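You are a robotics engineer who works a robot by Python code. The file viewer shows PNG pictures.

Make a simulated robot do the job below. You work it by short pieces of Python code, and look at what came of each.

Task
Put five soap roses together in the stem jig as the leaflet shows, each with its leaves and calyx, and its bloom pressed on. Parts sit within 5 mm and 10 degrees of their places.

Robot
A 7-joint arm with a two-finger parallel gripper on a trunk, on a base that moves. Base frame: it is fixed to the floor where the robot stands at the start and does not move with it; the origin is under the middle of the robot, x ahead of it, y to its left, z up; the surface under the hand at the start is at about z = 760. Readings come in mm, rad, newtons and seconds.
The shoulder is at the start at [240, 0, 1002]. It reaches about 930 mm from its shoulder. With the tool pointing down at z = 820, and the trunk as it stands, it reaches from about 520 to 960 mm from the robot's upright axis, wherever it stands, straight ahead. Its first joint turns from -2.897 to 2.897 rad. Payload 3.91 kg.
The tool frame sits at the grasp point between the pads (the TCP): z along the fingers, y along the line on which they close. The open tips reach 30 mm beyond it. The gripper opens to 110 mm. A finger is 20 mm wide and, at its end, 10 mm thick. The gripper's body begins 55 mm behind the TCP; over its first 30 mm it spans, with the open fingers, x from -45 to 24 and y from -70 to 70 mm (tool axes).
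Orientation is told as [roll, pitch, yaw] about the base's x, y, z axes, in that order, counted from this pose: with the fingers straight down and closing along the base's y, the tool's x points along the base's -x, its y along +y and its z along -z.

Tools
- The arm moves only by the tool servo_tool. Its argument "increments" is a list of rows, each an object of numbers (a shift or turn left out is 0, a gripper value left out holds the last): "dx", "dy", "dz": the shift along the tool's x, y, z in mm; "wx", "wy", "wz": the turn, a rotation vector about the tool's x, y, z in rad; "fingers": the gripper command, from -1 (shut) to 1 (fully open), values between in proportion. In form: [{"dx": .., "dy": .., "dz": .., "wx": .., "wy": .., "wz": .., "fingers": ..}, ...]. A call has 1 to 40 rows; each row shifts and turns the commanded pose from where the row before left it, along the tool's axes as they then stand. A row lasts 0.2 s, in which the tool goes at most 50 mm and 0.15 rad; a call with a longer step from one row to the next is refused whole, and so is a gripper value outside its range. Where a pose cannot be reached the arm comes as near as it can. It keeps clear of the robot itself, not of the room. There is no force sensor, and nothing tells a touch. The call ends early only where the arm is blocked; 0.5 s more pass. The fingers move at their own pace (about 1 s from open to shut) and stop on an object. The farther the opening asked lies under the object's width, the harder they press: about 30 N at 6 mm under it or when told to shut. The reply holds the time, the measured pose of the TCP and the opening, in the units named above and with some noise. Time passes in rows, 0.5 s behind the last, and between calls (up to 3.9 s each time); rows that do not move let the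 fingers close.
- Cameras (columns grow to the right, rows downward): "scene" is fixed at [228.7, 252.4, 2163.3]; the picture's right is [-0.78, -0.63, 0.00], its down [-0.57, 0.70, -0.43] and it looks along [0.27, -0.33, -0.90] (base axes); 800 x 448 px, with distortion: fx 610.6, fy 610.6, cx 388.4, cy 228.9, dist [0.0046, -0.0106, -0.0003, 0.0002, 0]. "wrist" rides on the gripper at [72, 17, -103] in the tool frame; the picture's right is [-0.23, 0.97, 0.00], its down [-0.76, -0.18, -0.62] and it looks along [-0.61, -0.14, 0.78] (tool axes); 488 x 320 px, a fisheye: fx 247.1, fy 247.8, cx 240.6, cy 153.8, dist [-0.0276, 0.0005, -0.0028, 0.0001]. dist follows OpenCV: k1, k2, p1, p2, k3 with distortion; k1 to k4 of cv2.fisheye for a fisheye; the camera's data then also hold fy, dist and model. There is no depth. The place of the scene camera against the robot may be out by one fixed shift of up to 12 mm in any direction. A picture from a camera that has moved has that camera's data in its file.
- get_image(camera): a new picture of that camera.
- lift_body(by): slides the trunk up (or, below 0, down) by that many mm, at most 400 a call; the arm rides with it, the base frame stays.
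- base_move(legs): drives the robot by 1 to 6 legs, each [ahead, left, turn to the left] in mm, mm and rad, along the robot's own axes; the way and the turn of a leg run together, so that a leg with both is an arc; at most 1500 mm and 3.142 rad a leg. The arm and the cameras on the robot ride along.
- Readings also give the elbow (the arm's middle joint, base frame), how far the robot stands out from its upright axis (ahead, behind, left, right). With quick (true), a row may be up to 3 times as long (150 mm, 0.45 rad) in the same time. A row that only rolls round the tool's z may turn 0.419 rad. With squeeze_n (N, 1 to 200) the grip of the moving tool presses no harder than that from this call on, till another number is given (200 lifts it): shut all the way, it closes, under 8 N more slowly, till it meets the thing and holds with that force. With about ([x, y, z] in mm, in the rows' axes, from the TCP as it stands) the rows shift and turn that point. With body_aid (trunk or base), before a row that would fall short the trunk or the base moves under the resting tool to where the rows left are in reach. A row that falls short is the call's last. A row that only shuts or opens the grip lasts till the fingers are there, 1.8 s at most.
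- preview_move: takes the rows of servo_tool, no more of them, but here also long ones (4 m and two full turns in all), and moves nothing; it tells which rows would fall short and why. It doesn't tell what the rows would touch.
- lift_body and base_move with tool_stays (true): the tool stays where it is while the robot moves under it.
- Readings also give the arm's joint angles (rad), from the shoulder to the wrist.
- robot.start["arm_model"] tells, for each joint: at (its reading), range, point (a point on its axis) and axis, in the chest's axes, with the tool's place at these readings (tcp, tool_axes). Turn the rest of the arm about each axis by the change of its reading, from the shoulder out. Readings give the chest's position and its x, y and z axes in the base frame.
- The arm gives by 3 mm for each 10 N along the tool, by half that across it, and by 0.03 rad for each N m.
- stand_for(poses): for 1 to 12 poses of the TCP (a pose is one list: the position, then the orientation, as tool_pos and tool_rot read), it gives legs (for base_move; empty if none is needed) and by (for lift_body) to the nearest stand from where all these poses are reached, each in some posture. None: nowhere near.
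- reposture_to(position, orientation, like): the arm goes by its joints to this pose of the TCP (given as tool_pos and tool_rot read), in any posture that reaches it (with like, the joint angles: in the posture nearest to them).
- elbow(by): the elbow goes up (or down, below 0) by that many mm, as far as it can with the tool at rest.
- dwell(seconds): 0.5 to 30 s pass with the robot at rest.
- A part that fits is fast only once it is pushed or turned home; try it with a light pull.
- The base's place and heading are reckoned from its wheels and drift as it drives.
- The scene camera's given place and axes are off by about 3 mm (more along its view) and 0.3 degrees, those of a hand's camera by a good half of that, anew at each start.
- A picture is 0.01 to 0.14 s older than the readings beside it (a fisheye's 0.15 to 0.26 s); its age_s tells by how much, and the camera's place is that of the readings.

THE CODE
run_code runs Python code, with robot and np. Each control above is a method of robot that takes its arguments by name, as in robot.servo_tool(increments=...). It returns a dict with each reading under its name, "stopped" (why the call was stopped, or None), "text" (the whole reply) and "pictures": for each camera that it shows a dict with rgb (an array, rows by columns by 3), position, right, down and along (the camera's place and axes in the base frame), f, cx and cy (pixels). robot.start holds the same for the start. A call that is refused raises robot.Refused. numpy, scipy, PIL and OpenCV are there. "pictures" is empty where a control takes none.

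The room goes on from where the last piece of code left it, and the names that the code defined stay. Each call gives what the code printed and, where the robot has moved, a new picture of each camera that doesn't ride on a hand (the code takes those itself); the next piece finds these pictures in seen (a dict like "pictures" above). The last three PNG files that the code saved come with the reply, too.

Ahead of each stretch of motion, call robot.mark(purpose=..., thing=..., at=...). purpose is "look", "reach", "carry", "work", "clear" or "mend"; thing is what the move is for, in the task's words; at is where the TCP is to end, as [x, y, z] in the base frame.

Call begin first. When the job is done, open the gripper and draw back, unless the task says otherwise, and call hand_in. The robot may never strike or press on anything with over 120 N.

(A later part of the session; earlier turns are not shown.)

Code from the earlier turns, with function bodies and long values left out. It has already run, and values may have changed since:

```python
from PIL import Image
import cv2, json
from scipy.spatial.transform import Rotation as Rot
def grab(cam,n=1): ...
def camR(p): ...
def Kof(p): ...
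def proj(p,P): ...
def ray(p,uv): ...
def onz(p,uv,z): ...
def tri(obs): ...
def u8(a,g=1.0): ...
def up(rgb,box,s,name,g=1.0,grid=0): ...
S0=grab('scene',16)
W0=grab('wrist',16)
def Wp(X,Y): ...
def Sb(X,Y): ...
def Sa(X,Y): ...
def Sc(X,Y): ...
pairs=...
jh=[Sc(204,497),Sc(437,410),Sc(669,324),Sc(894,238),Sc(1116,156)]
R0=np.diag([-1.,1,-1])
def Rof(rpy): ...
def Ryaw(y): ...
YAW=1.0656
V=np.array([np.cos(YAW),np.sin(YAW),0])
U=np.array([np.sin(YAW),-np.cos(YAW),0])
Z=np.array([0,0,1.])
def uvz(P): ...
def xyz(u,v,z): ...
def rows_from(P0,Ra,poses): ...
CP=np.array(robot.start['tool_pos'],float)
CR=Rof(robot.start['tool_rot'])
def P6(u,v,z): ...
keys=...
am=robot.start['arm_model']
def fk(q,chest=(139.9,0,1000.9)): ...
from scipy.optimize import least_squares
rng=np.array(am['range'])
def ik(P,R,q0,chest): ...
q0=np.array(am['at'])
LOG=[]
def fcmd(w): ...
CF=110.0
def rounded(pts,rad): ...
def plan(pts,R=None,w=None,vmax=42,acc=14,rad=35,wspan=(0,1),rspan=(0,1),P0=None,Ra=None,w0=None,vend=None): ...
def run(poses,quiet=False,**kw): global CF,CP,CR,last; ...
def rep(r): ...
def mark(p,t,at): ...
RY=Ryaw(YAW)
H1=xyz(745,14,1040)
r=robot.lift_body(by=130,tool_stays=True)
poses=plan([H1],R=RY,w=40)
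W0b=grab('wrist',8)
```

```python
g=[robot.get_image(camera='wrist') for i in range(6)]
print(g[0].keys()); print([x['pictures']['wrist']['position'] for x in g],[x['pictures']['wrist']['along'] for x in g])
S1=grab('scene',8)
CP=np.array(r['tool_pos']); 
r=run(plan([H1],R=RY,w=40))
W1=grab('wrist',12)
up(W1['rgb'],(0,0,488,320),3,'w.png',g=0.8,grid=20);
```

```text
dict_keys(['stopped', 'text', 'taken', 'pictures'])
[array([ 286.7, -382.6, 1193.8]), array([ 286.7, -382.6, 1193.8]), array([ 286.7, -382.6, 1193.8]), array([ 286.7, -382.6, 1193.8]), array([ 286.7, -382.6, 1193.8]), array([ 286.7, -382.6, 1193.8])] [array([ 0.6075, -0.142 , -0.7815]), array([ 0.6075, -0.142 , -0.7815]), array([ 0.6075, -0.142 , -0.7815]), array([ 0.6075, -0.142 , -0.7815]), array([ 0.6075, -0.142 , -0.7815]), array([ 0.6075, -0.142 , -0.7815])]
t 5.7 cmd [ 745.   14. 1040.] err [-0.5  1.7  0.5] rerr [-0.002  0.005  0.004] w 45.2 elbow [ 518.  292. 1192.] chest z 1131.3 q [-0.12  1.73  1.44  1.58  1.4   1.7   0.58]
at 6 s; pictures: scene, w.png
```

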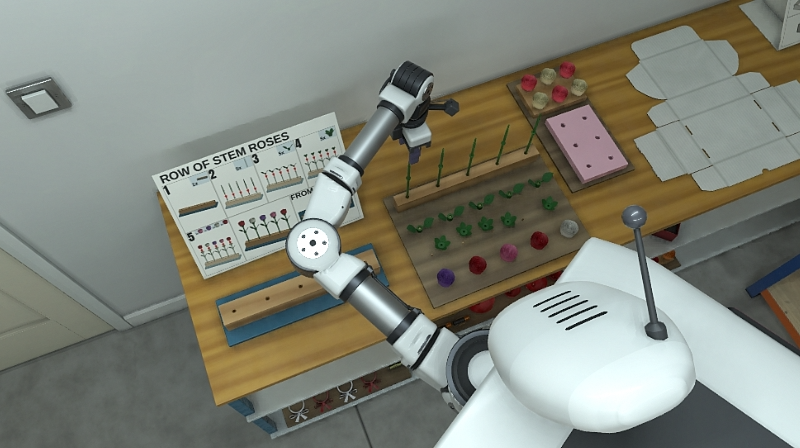

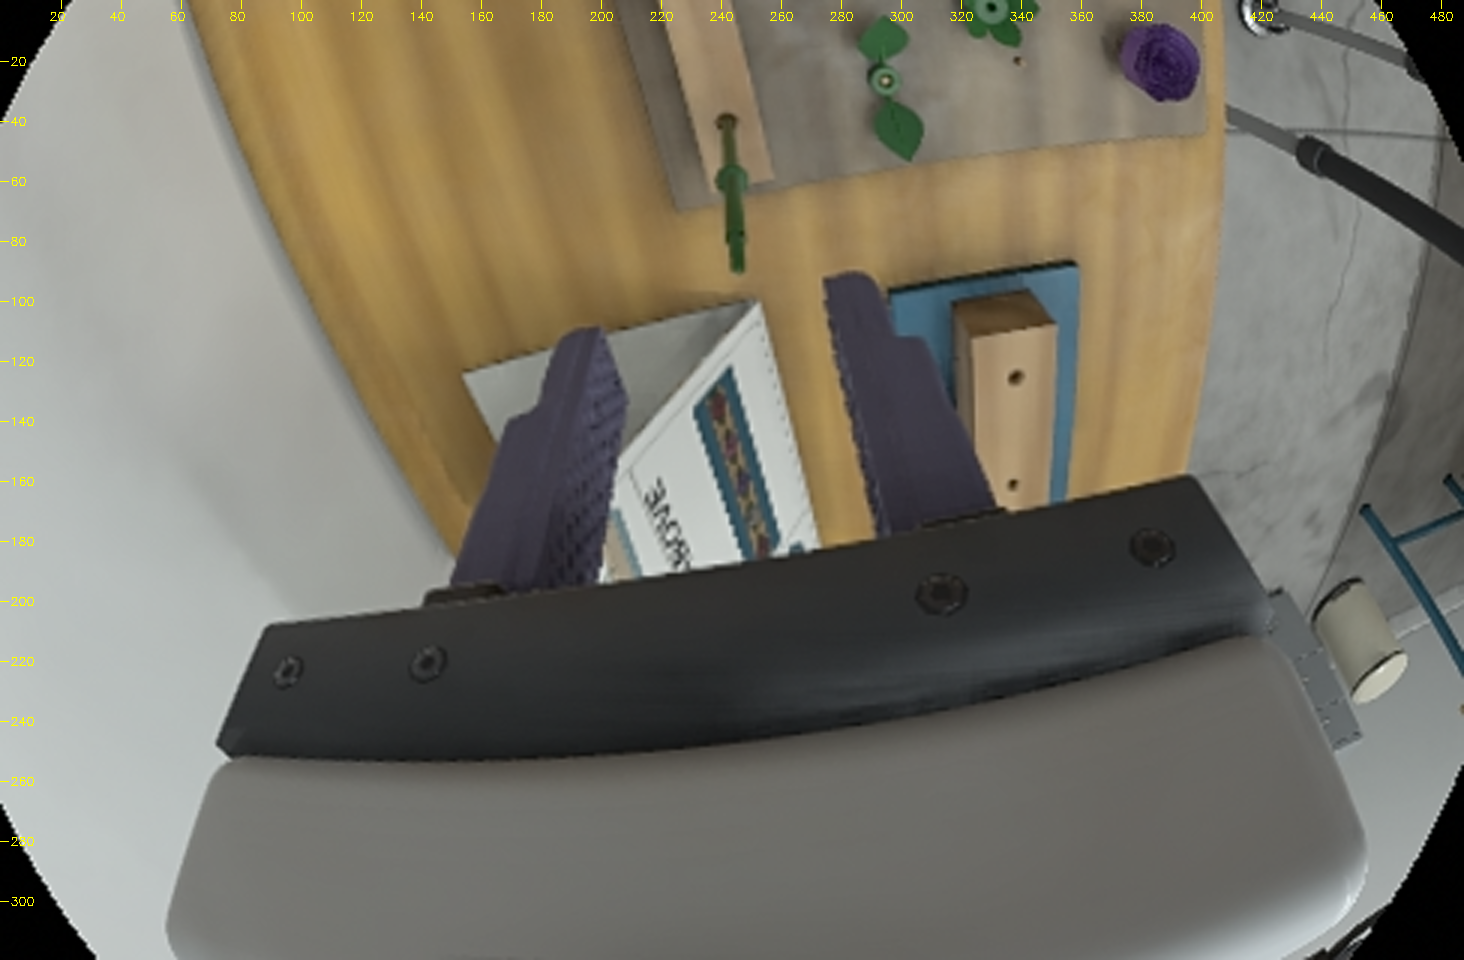

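```python
W1a=W1
W1=grab('wrist',12); S2=grab('scene',12)
print(W1a['position'],W1['position'],W1a['along'],W1['along'])
def tool_from_cam(p):
    Rc=np.array([[-0.23,0.97,0],[-0.76,-0.18,-0.62],[-0.61,-0.14,0.78]]).T
    R=camR(p)@RCT.T
    return p['position']-R@PCT,R
Rs=Rof(robot.start['tool_rot']); RCT=Rs.T@camR(W0); PCT=Rs.T@(W0['position']-np.array(robot.start['tool_pos']))
print(RCT.round(4),PCT)
Rs=Rof(r['tool_rot']); print((Rs.T@camR(W1a)).round(4),Rs.T@(W1a['position']-np.array(r['tool_pos'])))
up(W1['rgb'],(200,0,360,170),8,'w.png',g=0.8,grid=10);
up(S2['rgb'],(385,105,575,240),7,'a.png',g=0.8,grid=10);
```

```text
[ 609.3 -401.9 1145.3] [ 609.3 -401.9 1145.3] [ 0.4142  0.4648 -0.7826] [ 0.4142  0.4648 -0.7826]
[[-2.271e-01 -7.627e-01 -6.055e-01]
 [ 9.739e-01 -1.781e-01 -1.410e-01]
 [-3.000e-04 -6.217e-01  7.832e-01]] [  72.31546385   15.32348457 -104.21537559]
[[-0.2271 -0.7606 -0.6082]
 [ 0.9739 -0.1756 -0.144 ]
 [ 0.0027 -0.625   0.7806]] [  72.62882951   17.65677366 -104.56797534]
at 6 s; pictures: w.png, a.png
```

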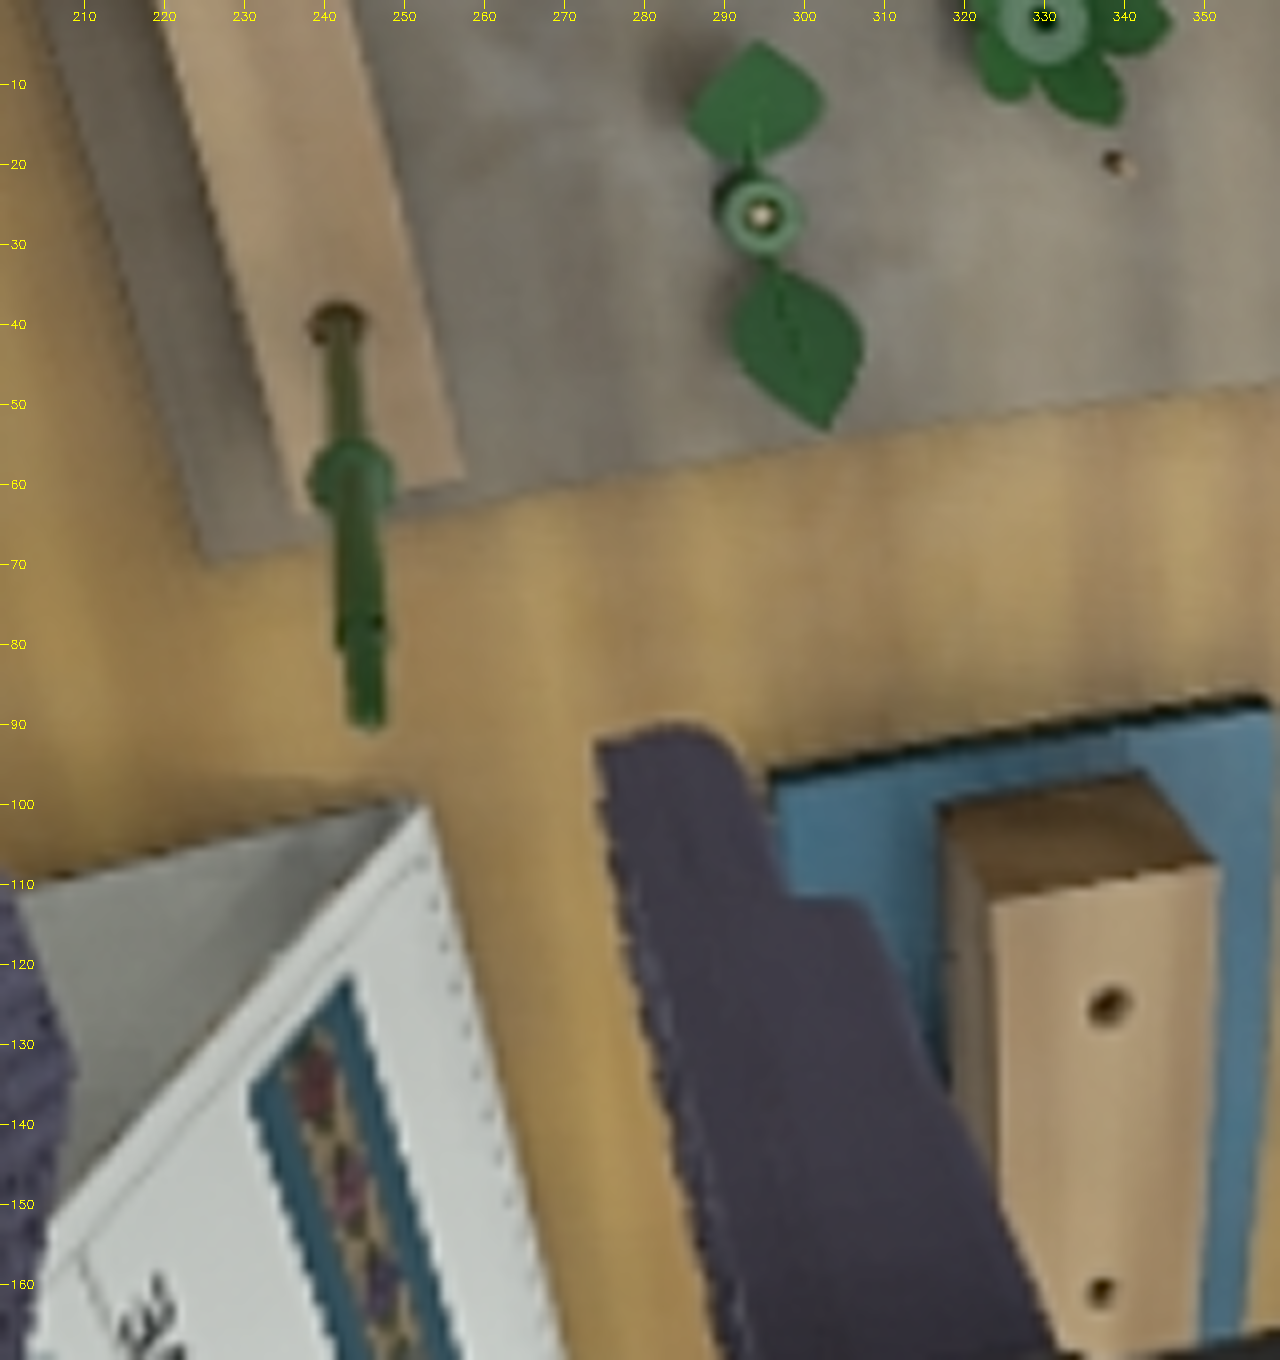

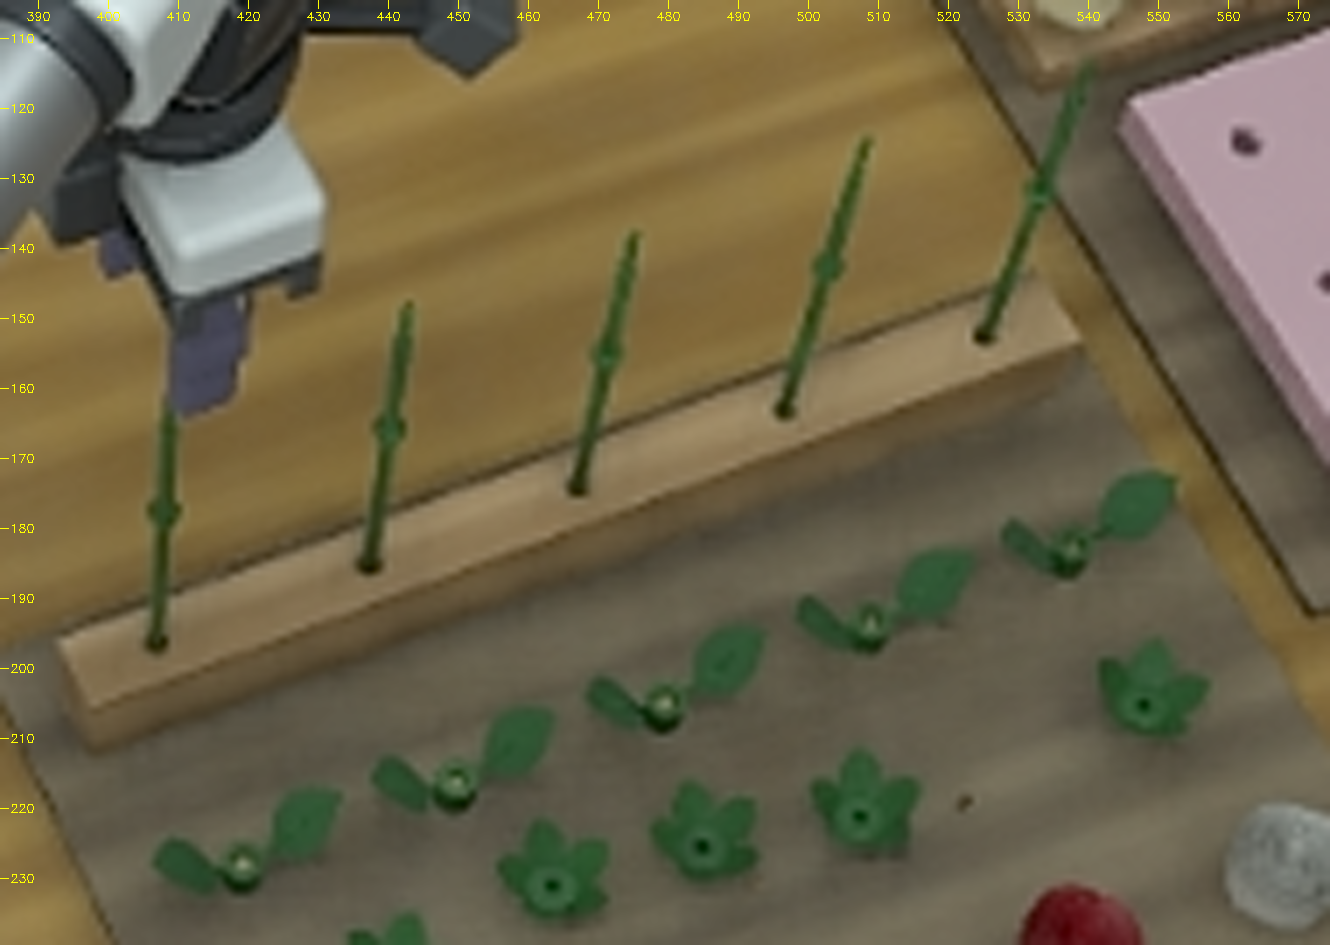

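```python
def gray(p): return cv2.cvtColor(u8(p['rgb']),cv2.COLOR_RGB2GRAY)
a,b=gray(W0),gray(W0b)
pts=np.float32([Wp(980,507),Wp(805,488),Wp(665,434),Wp(517,372),Wp(207,314),Wp(987,654),Wp(592,558),Wp(380,513),Wp(944,271),Wp(203,106),(58,80),(82,83),(64,132),(312,197),(142,221)]).reshape(-1,1,2)
n,st,er=cv2.calcOpticalFlowPyrLK(a,b,pts,None,winSize=(21,21),maxLevel=1)
for p0,p1 in zip(pts[:,0],n[:,0]):
    print(p0.round(0),(p1-p0).round(2),(proj(W0b,onz(W0,p0,778))-p0).round(2))
print(np.abs(W1['rgb']-W1a['rgb']).mean())
x=robot.get_image(camera='wrist'); print(x['text'],x['taken'],x['pictures']['wrist']['age_s'],x['pictures']['wrist']['position'])
```

```text
[306. 101.] [-0.3   1.04] [-0.12  0.18]
[270.  97.] [0.01 1.11] [-0.1   0.14]
[242.  86.] [-1.    1.31] [-0.07  0.13]
[213.  74.] [-1.53  1.62] [-0.04  0.1 ]
[151.  62.] [-0.34  0.34] [-0.03  0.03]
[307. 130.] [0.01 0.19] [-0.18  0.12]
[228. 111.] [-0.28  0.11] [-0.1   0.06]
[186. 102.] [-0.14 -0.04] [-0.07  0.03]
[298.  54.] [0.15 0.07] [-0.02  0.24]
[150.  21.] [-0.24 -0.08] [-0.01  0.04]
[58. 80.] [-0.11  0.14] [-0.06 -0.12]
[82. 83.] [-0.31 -0.02] [-0.05 -0.09]
[ 64. 132.] [-0.04  0.08] [-0.06 -0.19]
[312. 197.] [-0.09  0.42] [-0.3  -0.08]
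[142. 221.] [-0.1   0.07] [-0.14 -0.34]
0.2708136
taken  0.239 [ 609.3 -401.9 1145.3]
at 6 s; pictures: none, as the robot has not moved
```

```python
def Wq(X,Y): return (200+X/8-.5,Y/8-.5)
def Sd(X,Y): return (385+X/7-.5,105+Y/7-.5)
VIEWS={'S':S2,'W0':W0,'W1':W1}
OBS=[]
def ob(n,v,uv,s=0.35): OBS.append((n,v,np.array(uv,float),s))
for k,(a,b) in pairs.items():
    if k in('purple','red1','pink','red2','white'): continue
    ob(k,'W0',a); ob(k,'S',b)
for i,a in enumerate([(928,843),(743,805),(543,763),(338,721)]): ob('rh%d'%(i+1),'W0',Wp(*a),.5)
for i,a in enumerate([(156,642),(370,564),(577,486),(784,409),(984,335)]): ob('rh%d'%(i+1),'S',Sd(*a),.4)
ob('rh1','W1',Wq(338,325)); ob('lf1','W1',Wq(762,215)); ob('cal1','W1',Wq(1045,20),.6)
ob('node1','W1',Wq(351,478),.5); ob('node1','S',Sd(163,512),.4)
ob('node2','S',Sd(389,428),.4); ob('node5','S',Sd(1040,192),.4)
ob('top1','W1',Wq(366,715),.5); ob('top1','S',Sa(174,416),.5)
for i in range(5): ob('jh%d'%(i+1),'S',jh[i],.3)
ob('jh5','W1',Wq(1109,1006)); ob('jh4','W1',Wq(1101,1292))
ob('matNL','W0',Wp(1283,255),.6); ob('matNL','W1',(402,43.5),.7); ob('matNL','S',(434.5,307.5),.7)
ob('rkNL','W1',Wq(467,478),.5); ob('rkNL','S',Sd(88,712),.5); ob('rkNL','W0',Wp(1003,828),.6)
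ob('jmatNR','W1',Wq(1268,708),.7); ob('jmatNR','S',Sc(1290,315),.6)
def adj(p,t,w):  # shift t and turn w, both in the camera's own axes
    q=dict(p); R=camR(p); q['position']=p['position']+R@t; R=R@Rot.from_rotvec(w).as_matrix()
    q['right'],q['down'],q['along']=R.T; return q
def BA(extra=None,vs=(0.5,0.0015),verbose=True):
    global PTS,CAL,AV
    names=sorted({o[0] for o in OBS if len({b[1] for b in OBS if b[0]==o[0]})>1})
    wv=[v for v in VIEWS if v!='S']
    X0=[tri([(VIEWS[o[1]],o[2]) for o in OBS if o[0]==n])[0] for n in names]
    idx={n:i for i,n in enumerate(names)}
    byv={v:[o for o in OBS if o[1]==v and o[0] in idx] for v in VIEWS}
    nv=12+6*len(wv)
    def views(x):
        d={'S':adj(VIEWS['S'],x[0:3],x[3:6]/1000)}
        for i,v in enumerate(wv):
            y=x[12+6*i:18+6*i]; d[v]=adj(VIEWS[v],x[6:9]+y[:3],(x[9:12]+y[3:])/1000)
        return d
    def f(x):
        d=views(x); P=x[nv:].reshape(-1,3); res=[]
        for v,os in byv.items():
            if os: res.append(((proj(d[v],P[[idx[o[0]] for o in os]])-np.array([o[2] for o in os]))/np.array([o[3] for o in os])[:,None]).ravel())
        res+= [x[0:3]/7,x[3:6]/4,x[6:9]/1.5,x[9:12]/2.5,(x[12:nv].reshape(-1,6)/np.r_[[vs[0]]*3,[vs[1]*1000]*3]).ravel()]
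        if extra: res.append(extra(dict(zip(names,P)),x))
        return np.concatenate(res)
    s=least_squares(f,np.r_[np.zeros(nv),np.ravel(X0)],loss='soft_l1',f_scale=2.0)
    x=s.x; AV=views(x); PTS=dict(zip(names,x[nv:].reshape(-1,3))); CAL=x[:12].copy()
    sd=np.sqrt(np.diag(np.linalg.pinv(s.jac.T@s.jac)))
    if verbose:
        print('cost',round(s.cost,1),'scene',x[:6].round(1),'wrist',x[6:12].round(2),'sd',sd[6:12].round(1))
        for i,v in enumerate(wv): print(v,x[12+6*i:18+6*i].round(1))
        for n in names: print(n,uvz(PTS[n]).round(1),sd[nv+3*idx[n]:nv+3*idx[n]+3].round(1),{o[1]:tuple((proj(AV[o[1]],PTS[n])-o[2]).round(1).tolist()) for o in OBS if o[0]==n})
    return x
BA();
```

```text
cost 5.6 scene [-1.1  2.   3.2 -0.6 -0.2 -2.6] wrist [ 0.09 -1.   -1.03  0.63  1.08  0.46] sd [1.3 1.4 1.4 2.2 2.3 2.2]
W0 [ 0.1 -0.  -0.1 -0.1  0.7  0.3]
W1 [-0.1 -0.1 -0.   0.3 -0.3 -0.1]
cal1 [598.5 -19.7 773.8] [1.3 1.3 3.3] {'W0': (-0.3, 0.2), 'S': (0.1, 0.3), 'W1': (0.2, 0.4)}
cal2 [611.4 -87.1 773.1] [1.6 1.5 3.8] {'W0': (0.0, -0.0), 'S': (-0.0, -0.0)}
cal3 [ 605.2 -143.8  773.3] [1.6 1.7 4.1] {'W0': (-0.0, 0.1), 'S': (0.0, 0.1)}
cal4 [ 594.5 -201.8  774.5] [1.7 2.1 4.7] {'W0': (0.0, -0.1), 'S': (-0.1, -0.1)}
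cal5 [ 598.3 -320.3  770. ] [2.  4.9 9.3] {'W0': (0.0, -0.1), 'S': (-0.0, -0.2)}
jh4 [612.4 259.1 810.1] [1.5 1.6 3.1] {'S': (-0.0, -0.0), 'W1': (0.0, -0.0)}
jh5 [612.1 178.7 810.1] [1.4 1.4 3.1] {'S': (0.0, 0.0), 'W1': (-0.0, 0.0)}
jmatNR [553.7 139.  761.2] [1.6 1.7 3.8] {'W1': (0.2, -0.2), 'S': (-0.3, -0.1)}
lf1 [660.   12.5 772.8] [1.3 1.3 3.3] {'W0': (0.3, 0.0), 'S': (0.1, 0.1), 'W1': (-0.2, -0.1)}
lf2 [662.1 -71.7 772. ] [1.7 1.6 3.8] {'W0': (0.0, -0.1), 'S': (-0.0, -0.1)}
lf3 [ 663.6 -156.4  771.4] [1.8 2.  4.2] {'W0': (0.0, -0.1), 'S': (-0.0, -0.1)}
lf4 [ 663.8 -240.6  774. ] [2.  2.8 5.2] {'W0': (0.0, -0.0), 'S': (-0.0, -0.0)}
matNL [458.4  59.5 763. ] [1.5 1.5 3.5] {'W0': (-0.2, -0.2), 'W1': (0.1, 0.3), 'S': (-0.1, -0.2)}
node1 [740.4  14.2 897.3] [1.4 1.3 3.2] {'W1': (-0.0, 0.0), 'S': (0.1, 0.0)}
node3 [ 741.1 -153.1  898.4] [1.9 1.9 3.1] {'W0': (-0.1, 0.1), 'S': (-0.0, 0.1)}
node4 [ 744.3 -239.7  898.3] [2.  2.5 3.3] {'W0': (-0.0, 0.0), 'S': (-0.0, 0.1)}
rh1 [741.3  13.5 802.3] [1.5 1.4 3.5] {'W0': (-0.1, 0.1), 'S': (0.0, 0.1), 'W1': (0.0, 0.0)}
rh2 [741.9 -71.  802.7] [2.  1.9 3.9] {'W0': (-0.0, 0.0), 'S': (-0.0, 0.0)}
rh3 [ 744.5 -155.5  800.7] [2.1 2.3 4.3] {'W0': (-0.0, 0.0), 'S': (-0.0, 0.0)}
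rh4 [ 745.6 -240.6  801.2] [2.3 3.1 4.9] {'W0': (0.0, -0.0), 'S': (0.0, -0.0)}
rkNL [725.4  46.5 800. ] [1.6 1.4 3.5] {'W1': (-0.2, -0.3), 'S': (0.0, 0.0), 'W0': (0.9, 0.0)}
top1 [740.   14.6 974.7] [1.4 1.4 2.9] {'W1': (0.0, -0.0), 'S': (-0.1, -0.1)}
at 6 s; pictures: none, as the robot has not moved
```

```python
def cal(p): return adj(p,CAL[6:9],CAL[9:12]/1000)
def overlay(p,box,s,name,pts=(),lines=(),g=0.75,grid=10):
    im=up(p['rgb'],box,s,None,g=g,grid=grid)
    def T(P): 
        uv=proj(p,P); return ((uv-np.array(box[:2])+.5)*s)
    for L in lines:
        L=np.array(L,float); D=np.concatenate([np.linspace(L[i],L[i+1],10) for i in range(len(L)-1)])
        cv2.polylines(im,[np.round(T(D)*16).astype(np.int32)],False,(255,0,0),1,cv2.LINE_AA,4)
    for P in pts:
        c=T(np.array(P,float)); cv2.drawMarker(im,(int(round(c[0])),int(round(c[1]))),(0,255,255),cv2.MARKER_CROSS,9,1)
    if name: Image.fromarray(im).save(name)
    return im
def tp(P): return CP+CR@np.array(P,float)
L=[[tp((10,y,-50)),tp((10,y,30)),tp((-10,y,30)),tp((-10,y,-50))] for y in (20,-20)]
overlay(cal(W1),(140,60,350,210),7,'w.png',pts=[tp((0,0,0)),tp((0,0,30)),tp((0,0,65))],lines=L,g=0.55);
print(CR.T@(W1['position']-CP), CR.T@(cal(W1)['position']-CP)); print(CR.T@camR(W1))
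```

```text
[  70.80588252   17.30281592 -105.3       ] [  72.16986863   17.70543809 -105.48144231]
[[-0.22285611 -0.76265212 -0.60720417]
 [ 0.97484993 -0.17541077 -0.13747249]
 [-0.00166647 -0.62256952  0.78256272]]
at 6 s; pictures: w.png
```

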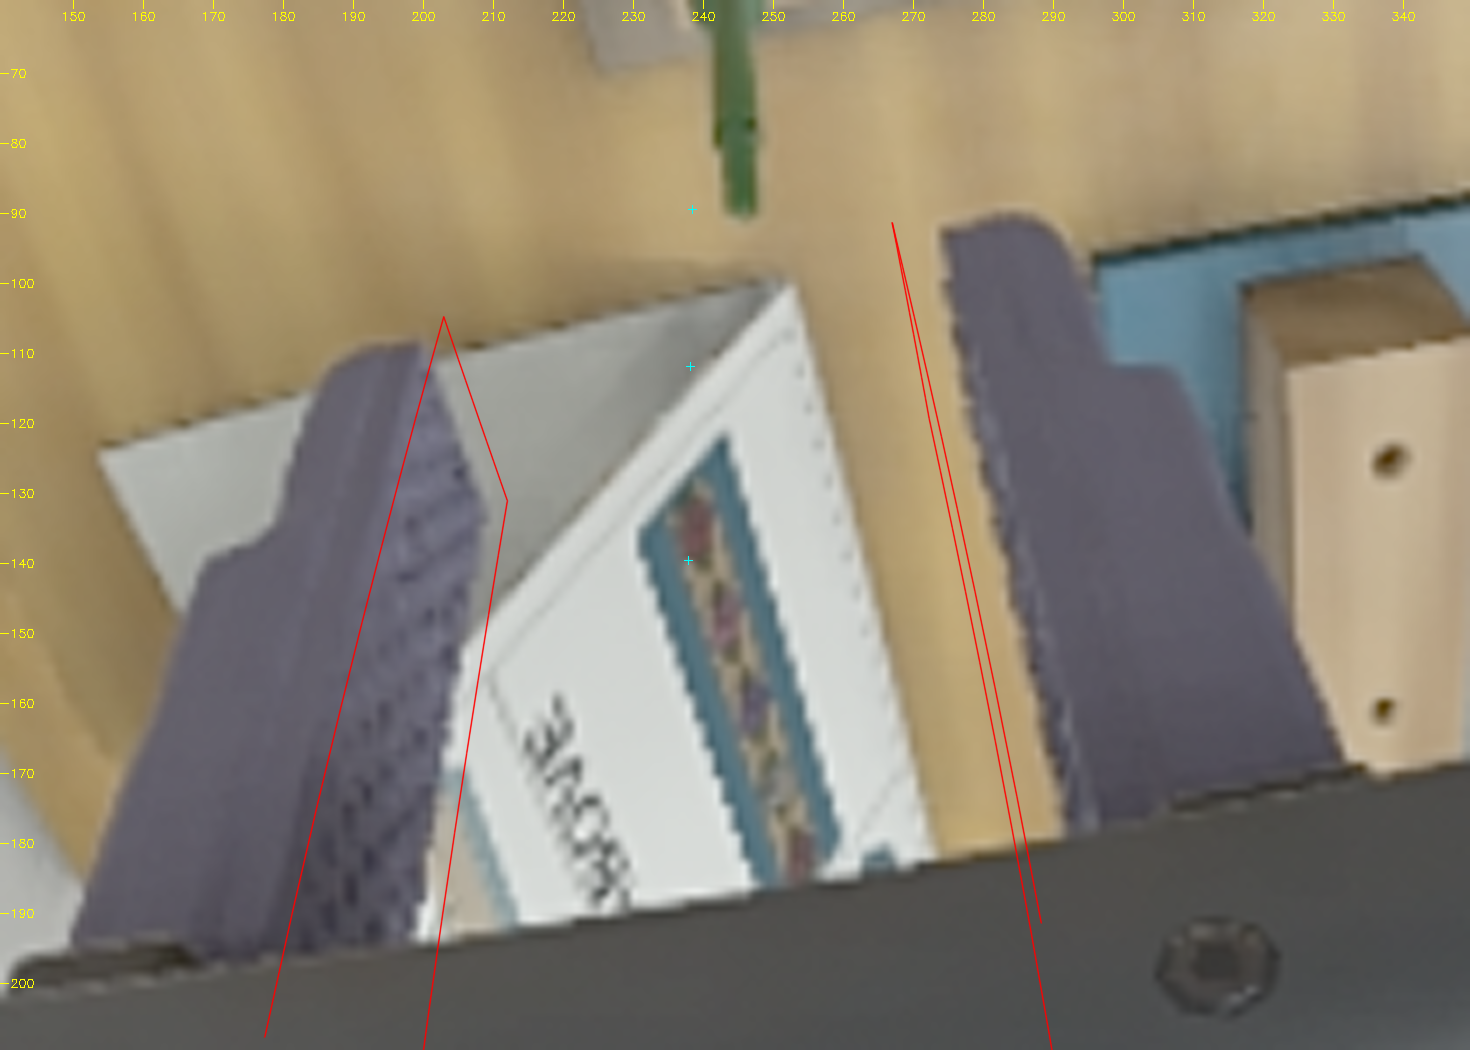

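```python
r=robot.dwell(seconds=0.5); rep(r)
W2=grab('wrist',12)
print(W2['position'],W1['position'],W2['along'],W1['along'])
a,b=gray(W1),gray(W2)
pts=np.float32([Wq(338,325),Wq(762,215),Wq(351,478),Wq(366,715),Wq(1109,1006),Wq(1268,708),(313,197),(142,221),(284,92)]).reshape(-1,1,2)
n,st,er=cv2.calcOpticalFlowPyrLK(a,b,pts,None,winSize=(15,15),maxLevel=2)
print((n-pts)[:,0].round(2))
print(CR.T@(W2['position']-CP)); print(CR.T@camR(W2))
```

```text
t 6.2 cmd [ 745.   14. 1040.] err [-0.5  1.7  0.5] rerr [-0.001  0.003 -0.001] w 40.2 elbow [ 518.  292. 1192.] chest z 1131.3 q [-0.12  1.73  1.44  1.58  1.4   1.7   0.59] 
[ 609.2 -402.2 1145.6] [ 609.3 -401.9 1145.3] [ 0.4146  0.4622 -0.7839] [ 0.4142  0.4648 -0.7826]
[[ 0.02  0.07]
 [ 0.12 -0.33]
 [ 0.09 -0.12]
 [ 0.   -0.16]
 [ 0.41 -0.61]
 [ 0.48 -0.51]
 [-0.01 -0.01]
 [-0.03 -0.  ]
 [-3.56  0.61]]
[  71.11680429   17.2451301  -105.6       ]
[[-0.22799827 -0.76277651 -0.60513534]
 [ 0.97365603 -0.18070573 -0.1390661 ]
 [-0.00327507 -0.6209005   0.78388255]]
at 6 s; pictures: scene
```

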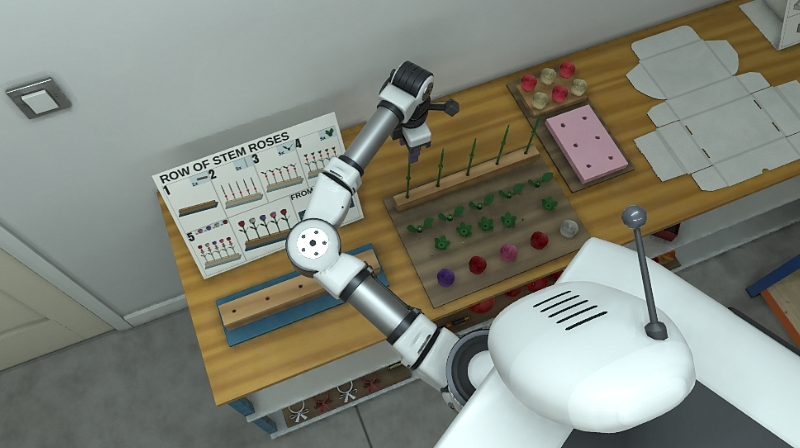

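```python
for nme,p0,p1 in zip(['rh1','lf1','node1','top1','jh5','jmatNR'],pts[:,0],n[:,0]):
    print(nme,(p1-p0).round(2),(proj(W2,PTS[nme])-proj(W1,PTS[nme])).round(2))
def mount(p,r):
    Rs=Rof(r['tool_rot']); return (Rs.T@(p['position']-np.array(r['tool_pos']))).round(2), (Rot.from_matrix(RCT.T@Rs.T@camR(p)).as_rotvec()*1000).round(1)
print(mount(W0,robot.start),mount(W0b,dict(tool_pos=[359.8, -399.3, 1088.8],tool_rot=[-0.001, 0.0, -0.001])),mount(W1,LOG[0][2]),mount(W2,r),sep='\n')
print(LOG[0][2]['tool_pos'],r['tool_pos'],LOG[0][2]['tool_rot'],r['tool_rot'])
for rr in (robot.start,LOG[0][2],r):
    P,R,_=fk(np.array(rr['joint angles']),np.array(rr['chest position'])); print(P.round(1),rr['tool_pos'],rr['joint angles'])
overlay(cal(W2),(140,60,350,210),7,'w.png',pts=[tp((0,0,0)),tp((0,0,30)),tp((0,0,65))],lines=L,g=0.55);
```

```text
rh1 [0.02 0.07] [-0.04  0.66]
lf1 [ 0.12 -0.33] [-0.2   0.36]
node1 [ 0.09 -0.12] [0.1  0.69]
top1 [ 0.   -0.16] [0.3  0.69]
jh5 [ 0.41 -0.61] [0.31 0.04]
jmatNR [ 0.48 -0.51] [ 0.08 -0.07]
(array([  72.32,   15.32, -104.22]), array([-0., -0.,  0.]))
(array([  73.12,   16.52, -105.02]), array([-2.5,  0.8, -1.2]))
(array([  72.63,   17.66, -104.57]), array([-4.1, -2.4, -1.9]))
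(array([  72.92,   17.03, -104.98]), array([-0.6,  0.1,  0.4]))
[659.1, -346.6, 1040.5] [659.1, -346.6, 1040.5] [0.005, 0.002, 1.07] [0.003, 0.001, 1.065]
[ 360.  -398.6 1089.3] [360.3, -398.3, 1090.0] [0.281, 1.965, 1.086, 1.775, 1.054, 1.92, 0.895]
[ 659.8 -345.6 1040.5] [659.1, -346.6, 1040.5] [-0.115, 1.731, 1.438, 1.581, 1.405, 1.702, 0.583]
[ 659.8 -345.6 1040.5] [659.1, -346.6, 1040.5] [-0.115, 1.731, 1.438, 1.581, 1.405, 1.702, 0.588]
at 6 s; pictures: w.png
```

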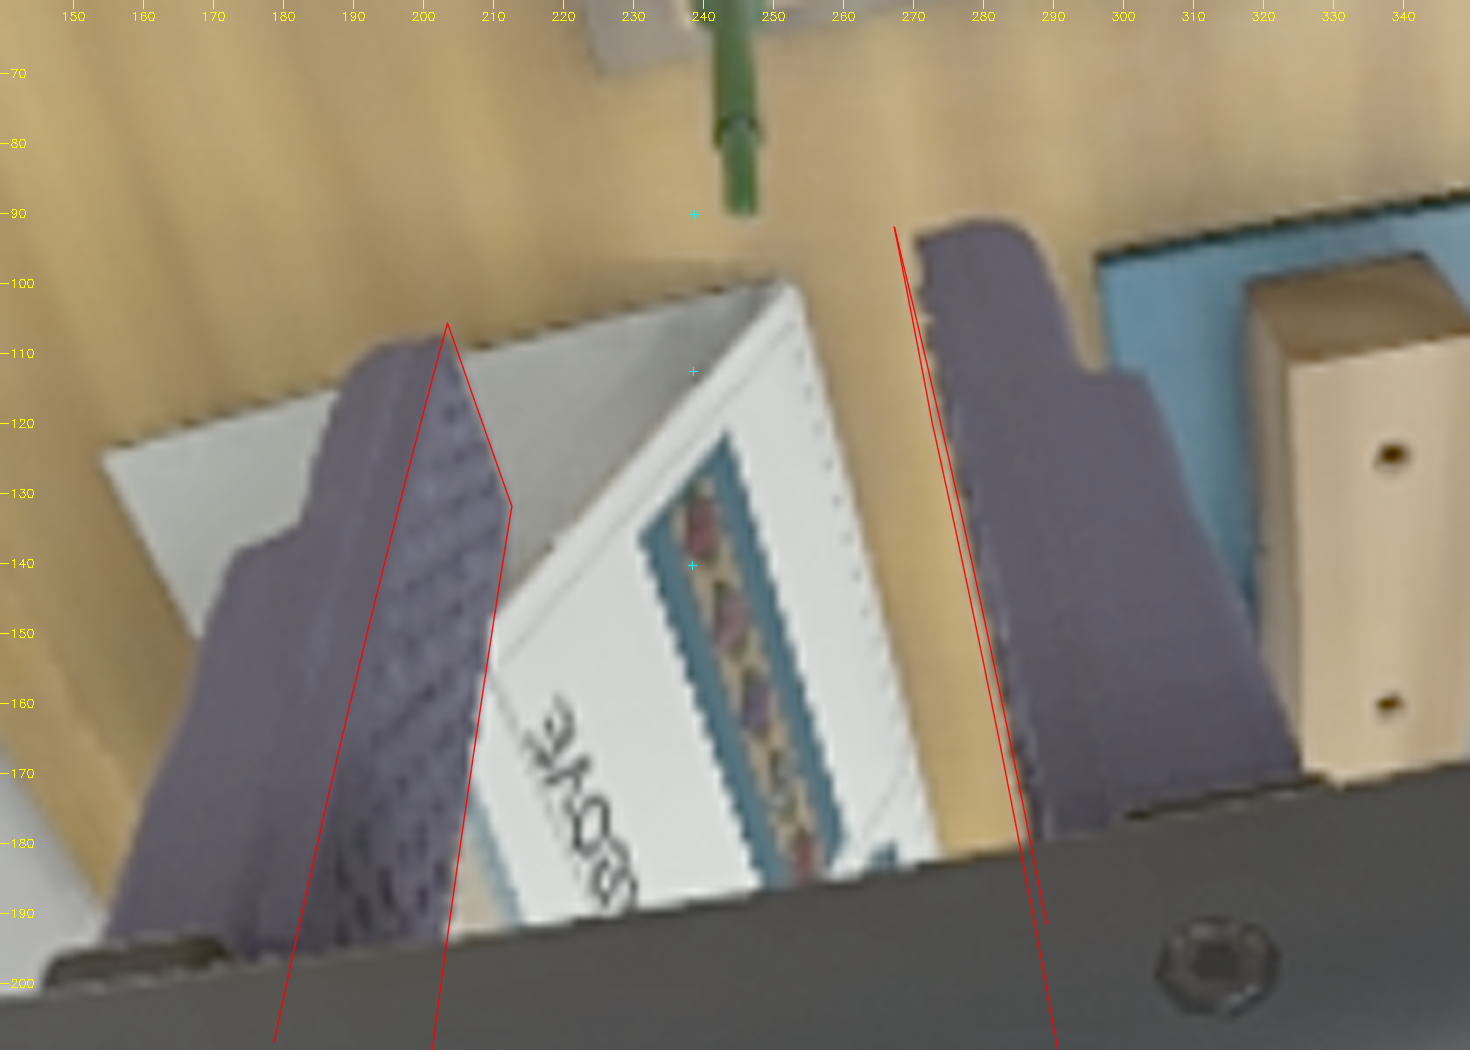

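```python
VIEWS['W1']=W1
def hold(poses,n=1): return poses+[(poses[-1][0],poses[-1][1],None)]*n
mark('reach','stem',xyz(740.9,13,940))
r=run(hold(plan([xyz(740.9,13,1005),xyz(740.9,13,940)],w=20,vmax=30,acc=10,wspan=(0,.6)),1))
W3=grab('wrist',12); R3=r
L=[[tp((10,y,-50)),tp((10,y,30)),tp((-10,y,30)),tp((-10,y,-50))] for y in (10,-10)]
overlay(cal(W3),(160,20,340,210),6,'w.png',pts=[tp((0,0,0)),tp((0,0,30)),PTS['top1'],PTS['node1'],PTS['rh1'],PTS['lf1'],PTS['jh5']],lines=L,g=0.6);
```

```text
t 7.7 cmd [740.9  13.  940. ] err [-0.1  1.7  0.2] rerr [ 0.     0.003 -0.001] w 19.8 elbow [ 521.  301. 1144.] chest z 1131.3 q [-0.13  1.61  1.57  1.64  1.53  1.57  0.56]
at 8 s; pictures: scene, w.png
```

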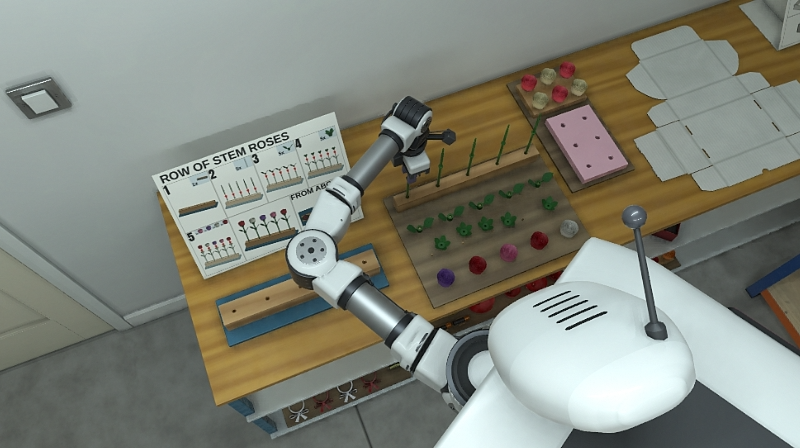

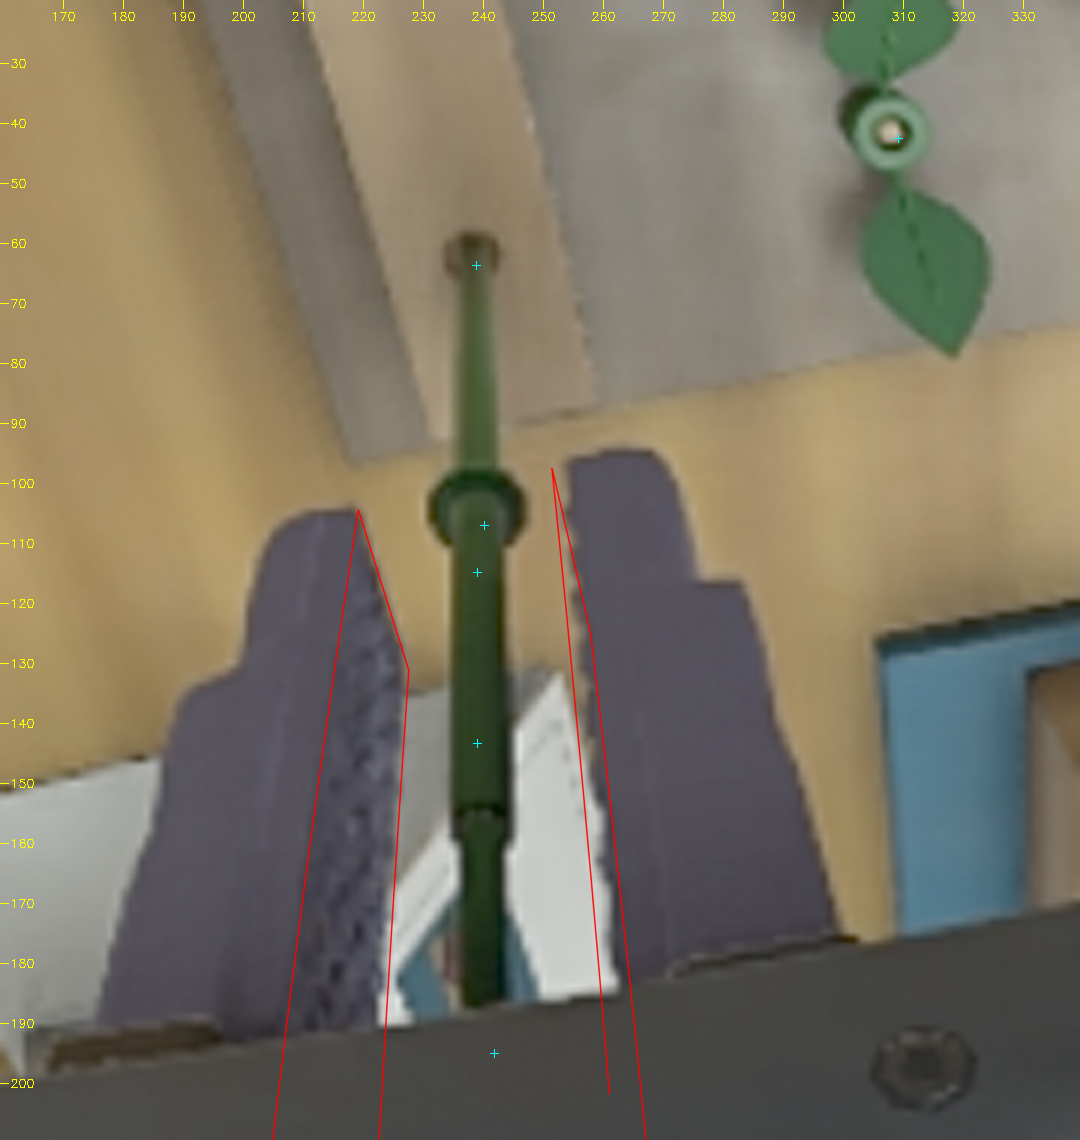

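```python
def W3p(X,Y): return (160+X/6-.5,20+Y/6-.5)
VIEWS['W3']=W3; VIEWS['W2']=W2
ob('rh1','W3',W3p(472,257)); ob('node1','W3',W3p(477,511),.6); ob('lf1','W3',W3p(889,131)); ob('rkNL','W3',W3p(600,405),.7)
for nme,p1 in zip(['rh1','lf1','node1','top1','jh5','jmatNR'],n[:,0]): ob(nme,'W2',p1,.5)
ob('jh4','W2',(140+1389/7-.5,60+704/7-.5))
BA(vs=(0.6,0.002));
J1=onz(AV['S'],jh[0],PTS['jh5'][2]); print([uvz(onz(AV['S'],a,PTS['jh5'][2])).round(1) for a in jh])
j=uvz(J1)
def shut(): return [(CP.copy(),CR.copy(),-1.0)]
mark('carry','stem',xyz(j[0],j[1]-1.5,1007))
poses=shut()+plan([xyz(740.9,13,1012),xyz(640,170,1014),xyz(j[0],j[1]-1.5,1007)],rad=[24,120],vmax=44,acc=9)
r=run(hold(poses,1))
W4=grab('wrist',12); R4=r
overlay(cal(W4),(160,0,340,190),6,'w.png',pts=[tp((0,0,0)),tp((0,0,177)),tp((0,0,167)),J1],g=0.7);
```

```text
cost 8.7 scene [-1.7  2.2  0.9 -0.5  0.  -3. ] wrist [-0.43 -0.87 -0.8   1.19 -0.08  0.06] sd [1.3 1.4 1.4 2.2 2.2 2.2]
W0 [ 0.1 -0.1 -0.1  0.4  0.9  0.2]
W1 [-0.3 -0.4 -0.   1.4 -0.6 -0.4]
W3 [ 0.2  0.4 -0.1 -0.7  1.   0.6]
W2 [-0.1 -0.   0.1 -0.4 -1.4 -0.4]
cal1 [599.1 -20.2 771.8] [1.3 1.3 3.1] {'W0': (-0.3, 0.2), 'S': (0.1, 0.3), 'W1': (0.2, 0.5)}
cal2 [612.1 -87.8 771. ] [1.6 1.5 3.6] {'W0': (0.0, -0.0), 'S': (-0.0, -0.0)}
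cal3 [ 605.9 -144.7  771.2] [1.6 1.6 4. ] {'W0': (-0.0, 0.1), 'S': (0.0, 0.1)}
cal4 [ 595.2 -202.9  772.3] [1.7 2.  4.6] {'W0': (0.0, -0.1), 'S': (-0.0, -0.1)}
cal5 [ 599.5 -322.4  766.7] [2.1 4.8 9.2] {'W0': (0.0, -0.1), 'S': (-0.0, -0.1)}
jh4 [613.  259.3 807.7] [1.4 1.6 2.8] {'S': (-0.0, -0.0), 'W1': (0.1, -0.2), 'W2': (-0.1, 0.2)}
jh5 [612.8 178.8 807.9] [1.3 1.4 2.8] {'S': (0.0, 0.0), 'W1': (-0.0, -0.0), 'W2': (0.0, 0.0)}
jmatNR [554.3 139.2 759.3] [1.4 1.7 3.4] {'W1': (0.3, -0.0), 'S': (-0.4, -0.1), 'W2': (-0.0, -0.2)}
lf1 [661.   12.1 770.2] [1.2 1.2 3. ] {'W0': (0.2, 0.0), 'S': (0.1, 0.1), 'W1': (-0.3, -0.1), 'W3': (0.3, -0.0), 'W2': (-0.6, 0.0)}
lf2 [662.9 -72.4 769.9] [1.7 1.5 3.6] {'W0': (0.0, -0.1), 'S': (-0.0, -0.1)}
lf3 [ 664.5 -157.4  769.2] [1.8 1.9 4.1] {'W0': (0.0, -0.1), 'S': (-0.0, -0.1)}
lf4 [ 664.9 -242.   771.6] [2.  2.6 5.1] {'W0': (0.0, -0.0), 'S': (-0.0, -0.0)}
matNL [458.6  59.2 761. ] [1.5 1.6 3.4] {'W0': (-0.3, -0.2), 'W1': (0.2, 0.4), 'S': (-0.1, -0.2)}
node1 [741.4  13.9 895.4] [1.3 1.3 2.7] {'W1': (-0.0, -0.1), 'S': (0.0, 0.1), 'W3': (-0.1, 0.1), 'W2': (0.0, -0.0)}
node3 [ 742.2 -153.9  896.9] [1.9 1.8 3. ] {'W0': (-0.1, 0.0), 'S': (-0.0, 0.1)}
node4 [ 745.4 -240.8  896.9] [2.  2.4 3.3] {'W0': (-0.0, 0.0), 'S': (-0.0, 0.0)}
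rh1 [742.3  13.1 800.2] [1.4 1.3 3.2] {'W0': (-0.2, 0.0), 'S': (0.1, 0.1), 'W1': (0.1, 0.0), 'W3': (-0.1, 0.1), 'W2': (0.1, -0.1)}
rh2 [743.1 -71.7 800.6] [2.  1.8 3.8] {'W0': (0.0, -0.0), 'S': (0.0, -0.0)}
rh3 [ 745.7 -156.4  798.6] [2.1 2.2 4.2] {'W0': (0.0, -0.0), 'S': (0.0, -0.0)}
rh4 [ 746.9 -241.8  799.1] [2.3 3.  4.9] {'W0': (0.1, -0.1), 'S': (0.0, -0.1)}
rkNL [726.5  46.2 797.8] [1.5 1.3 3.3] {'W1': (-0.2, -0.3), 'S': (0.0, 0.0), 'W0': (0.9, 0.0), 'W3': (-0.0, 0.0)}
top1 [741.1  14.5 973.5] [1.4 1.3 2.7] {'W1': (-0.1, -0.0), 'S': (-0.2, -0.1), 'W2': (0.2, -0.0)}
[array([611.8, 500.9, 807.9]), array([612. , 420.9, 807.9]), array([612. , 339.8, 807.9]), array([612.9, 259.3, 807.9]), array([612.8, 178.8, 807.9])]
t 12.5 cmd [ 611.8  499.4 1007. ] err [-0.8  0.4  0.2] rerr [-0.001  0.003 -0.001] w 4.8 elbow [ 255.  474. 1156.] chest z 1128.6 q [-1.03  1.63  1.42  1.56  1.51  1.73  1.55]
at 13 s; pictures: scene, w.png
```

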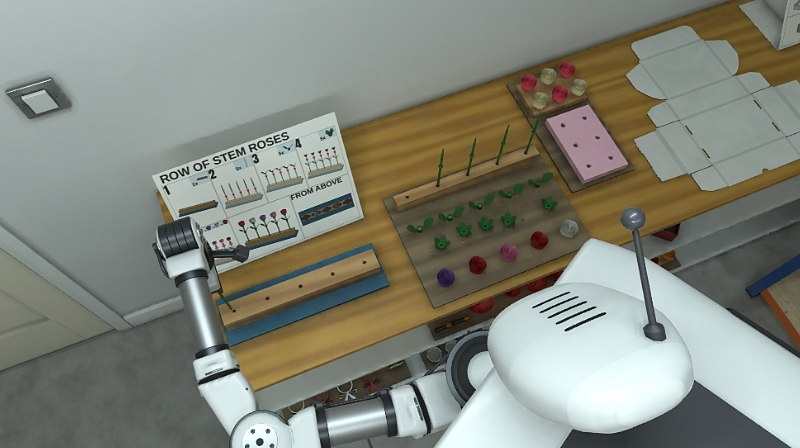

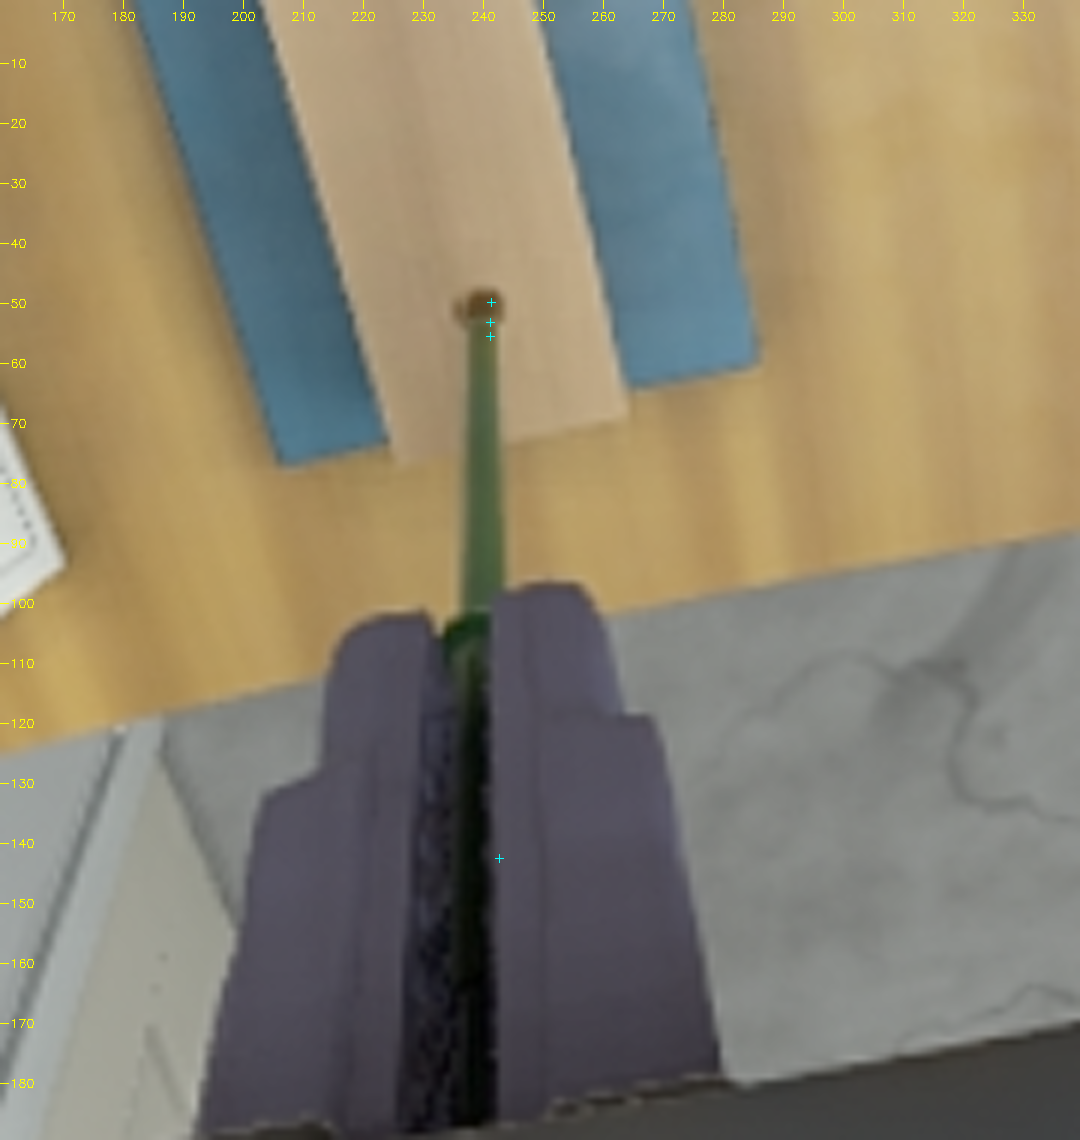

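```python
S4=grab('scene',16)
a=up(W4['rgb'],(220,35,260,125),11,None,g=0.7,grid=10); b=up(W3['rgb'],(220,35,260,125),11,None,g=0.7,grid=10)
Image.fromarray(np.hstack([a,b])).save('w.png')
Sv=adj(S4,CAL[:3],CAL[3:6]/1000)
overlay(Sv,(205,270,255,325),16,'a.png',pts=[tp((0,0,0)),tp((0,0,45)),tp((0,0,177)),tp((0,0,167)),J1],g=0.8);
print(mount(W3,R3),mount(W4,R4),sep='\n')
for rr,c in ((R3,LOG[1][0]),(R4,LOG[2][0])):
    P,R,_=fk(np.array(rr['joint angles']),np.array(rr['chest position'])); print(uvz(P-c).round(1),uvz(np.array(rr['tool_pos'])-c).round(1),uvz(Rot.from_matrix(R@RY.T).as_rotvec()).round(4),rr['chest axes'],rr['chest position'])
```

```text
(array([  73.77,   17.3 , -103.75]), array([0.1, 0.4, 0.9]))
(array([  72.53,   15.3 , -103.98]), array([ 0.2,  0.3, -0.6]))
[-0.   0.6 -0.5] [-0.1  1.7  0.2] [-0.001   0.004  -0.0009] [[1.0, 0.0, -0.0001], [0.0, 1.0, 0.0001], [0.0001, -0.0001, 1.0]] [139.8, 0.1, 1131.3]
[ 0.5  0.9 -0.1] [-0.8  0.4  0.2] [-0.0012  0.0048  0.0006] [[1.0, 0.0, 0.0], [0.0, 1.0, 0.0], [0.0, 0.0, 1.0]] [140.9, -0.5, 1128.6]
at 13 s; pictures: w.png, a.png
```

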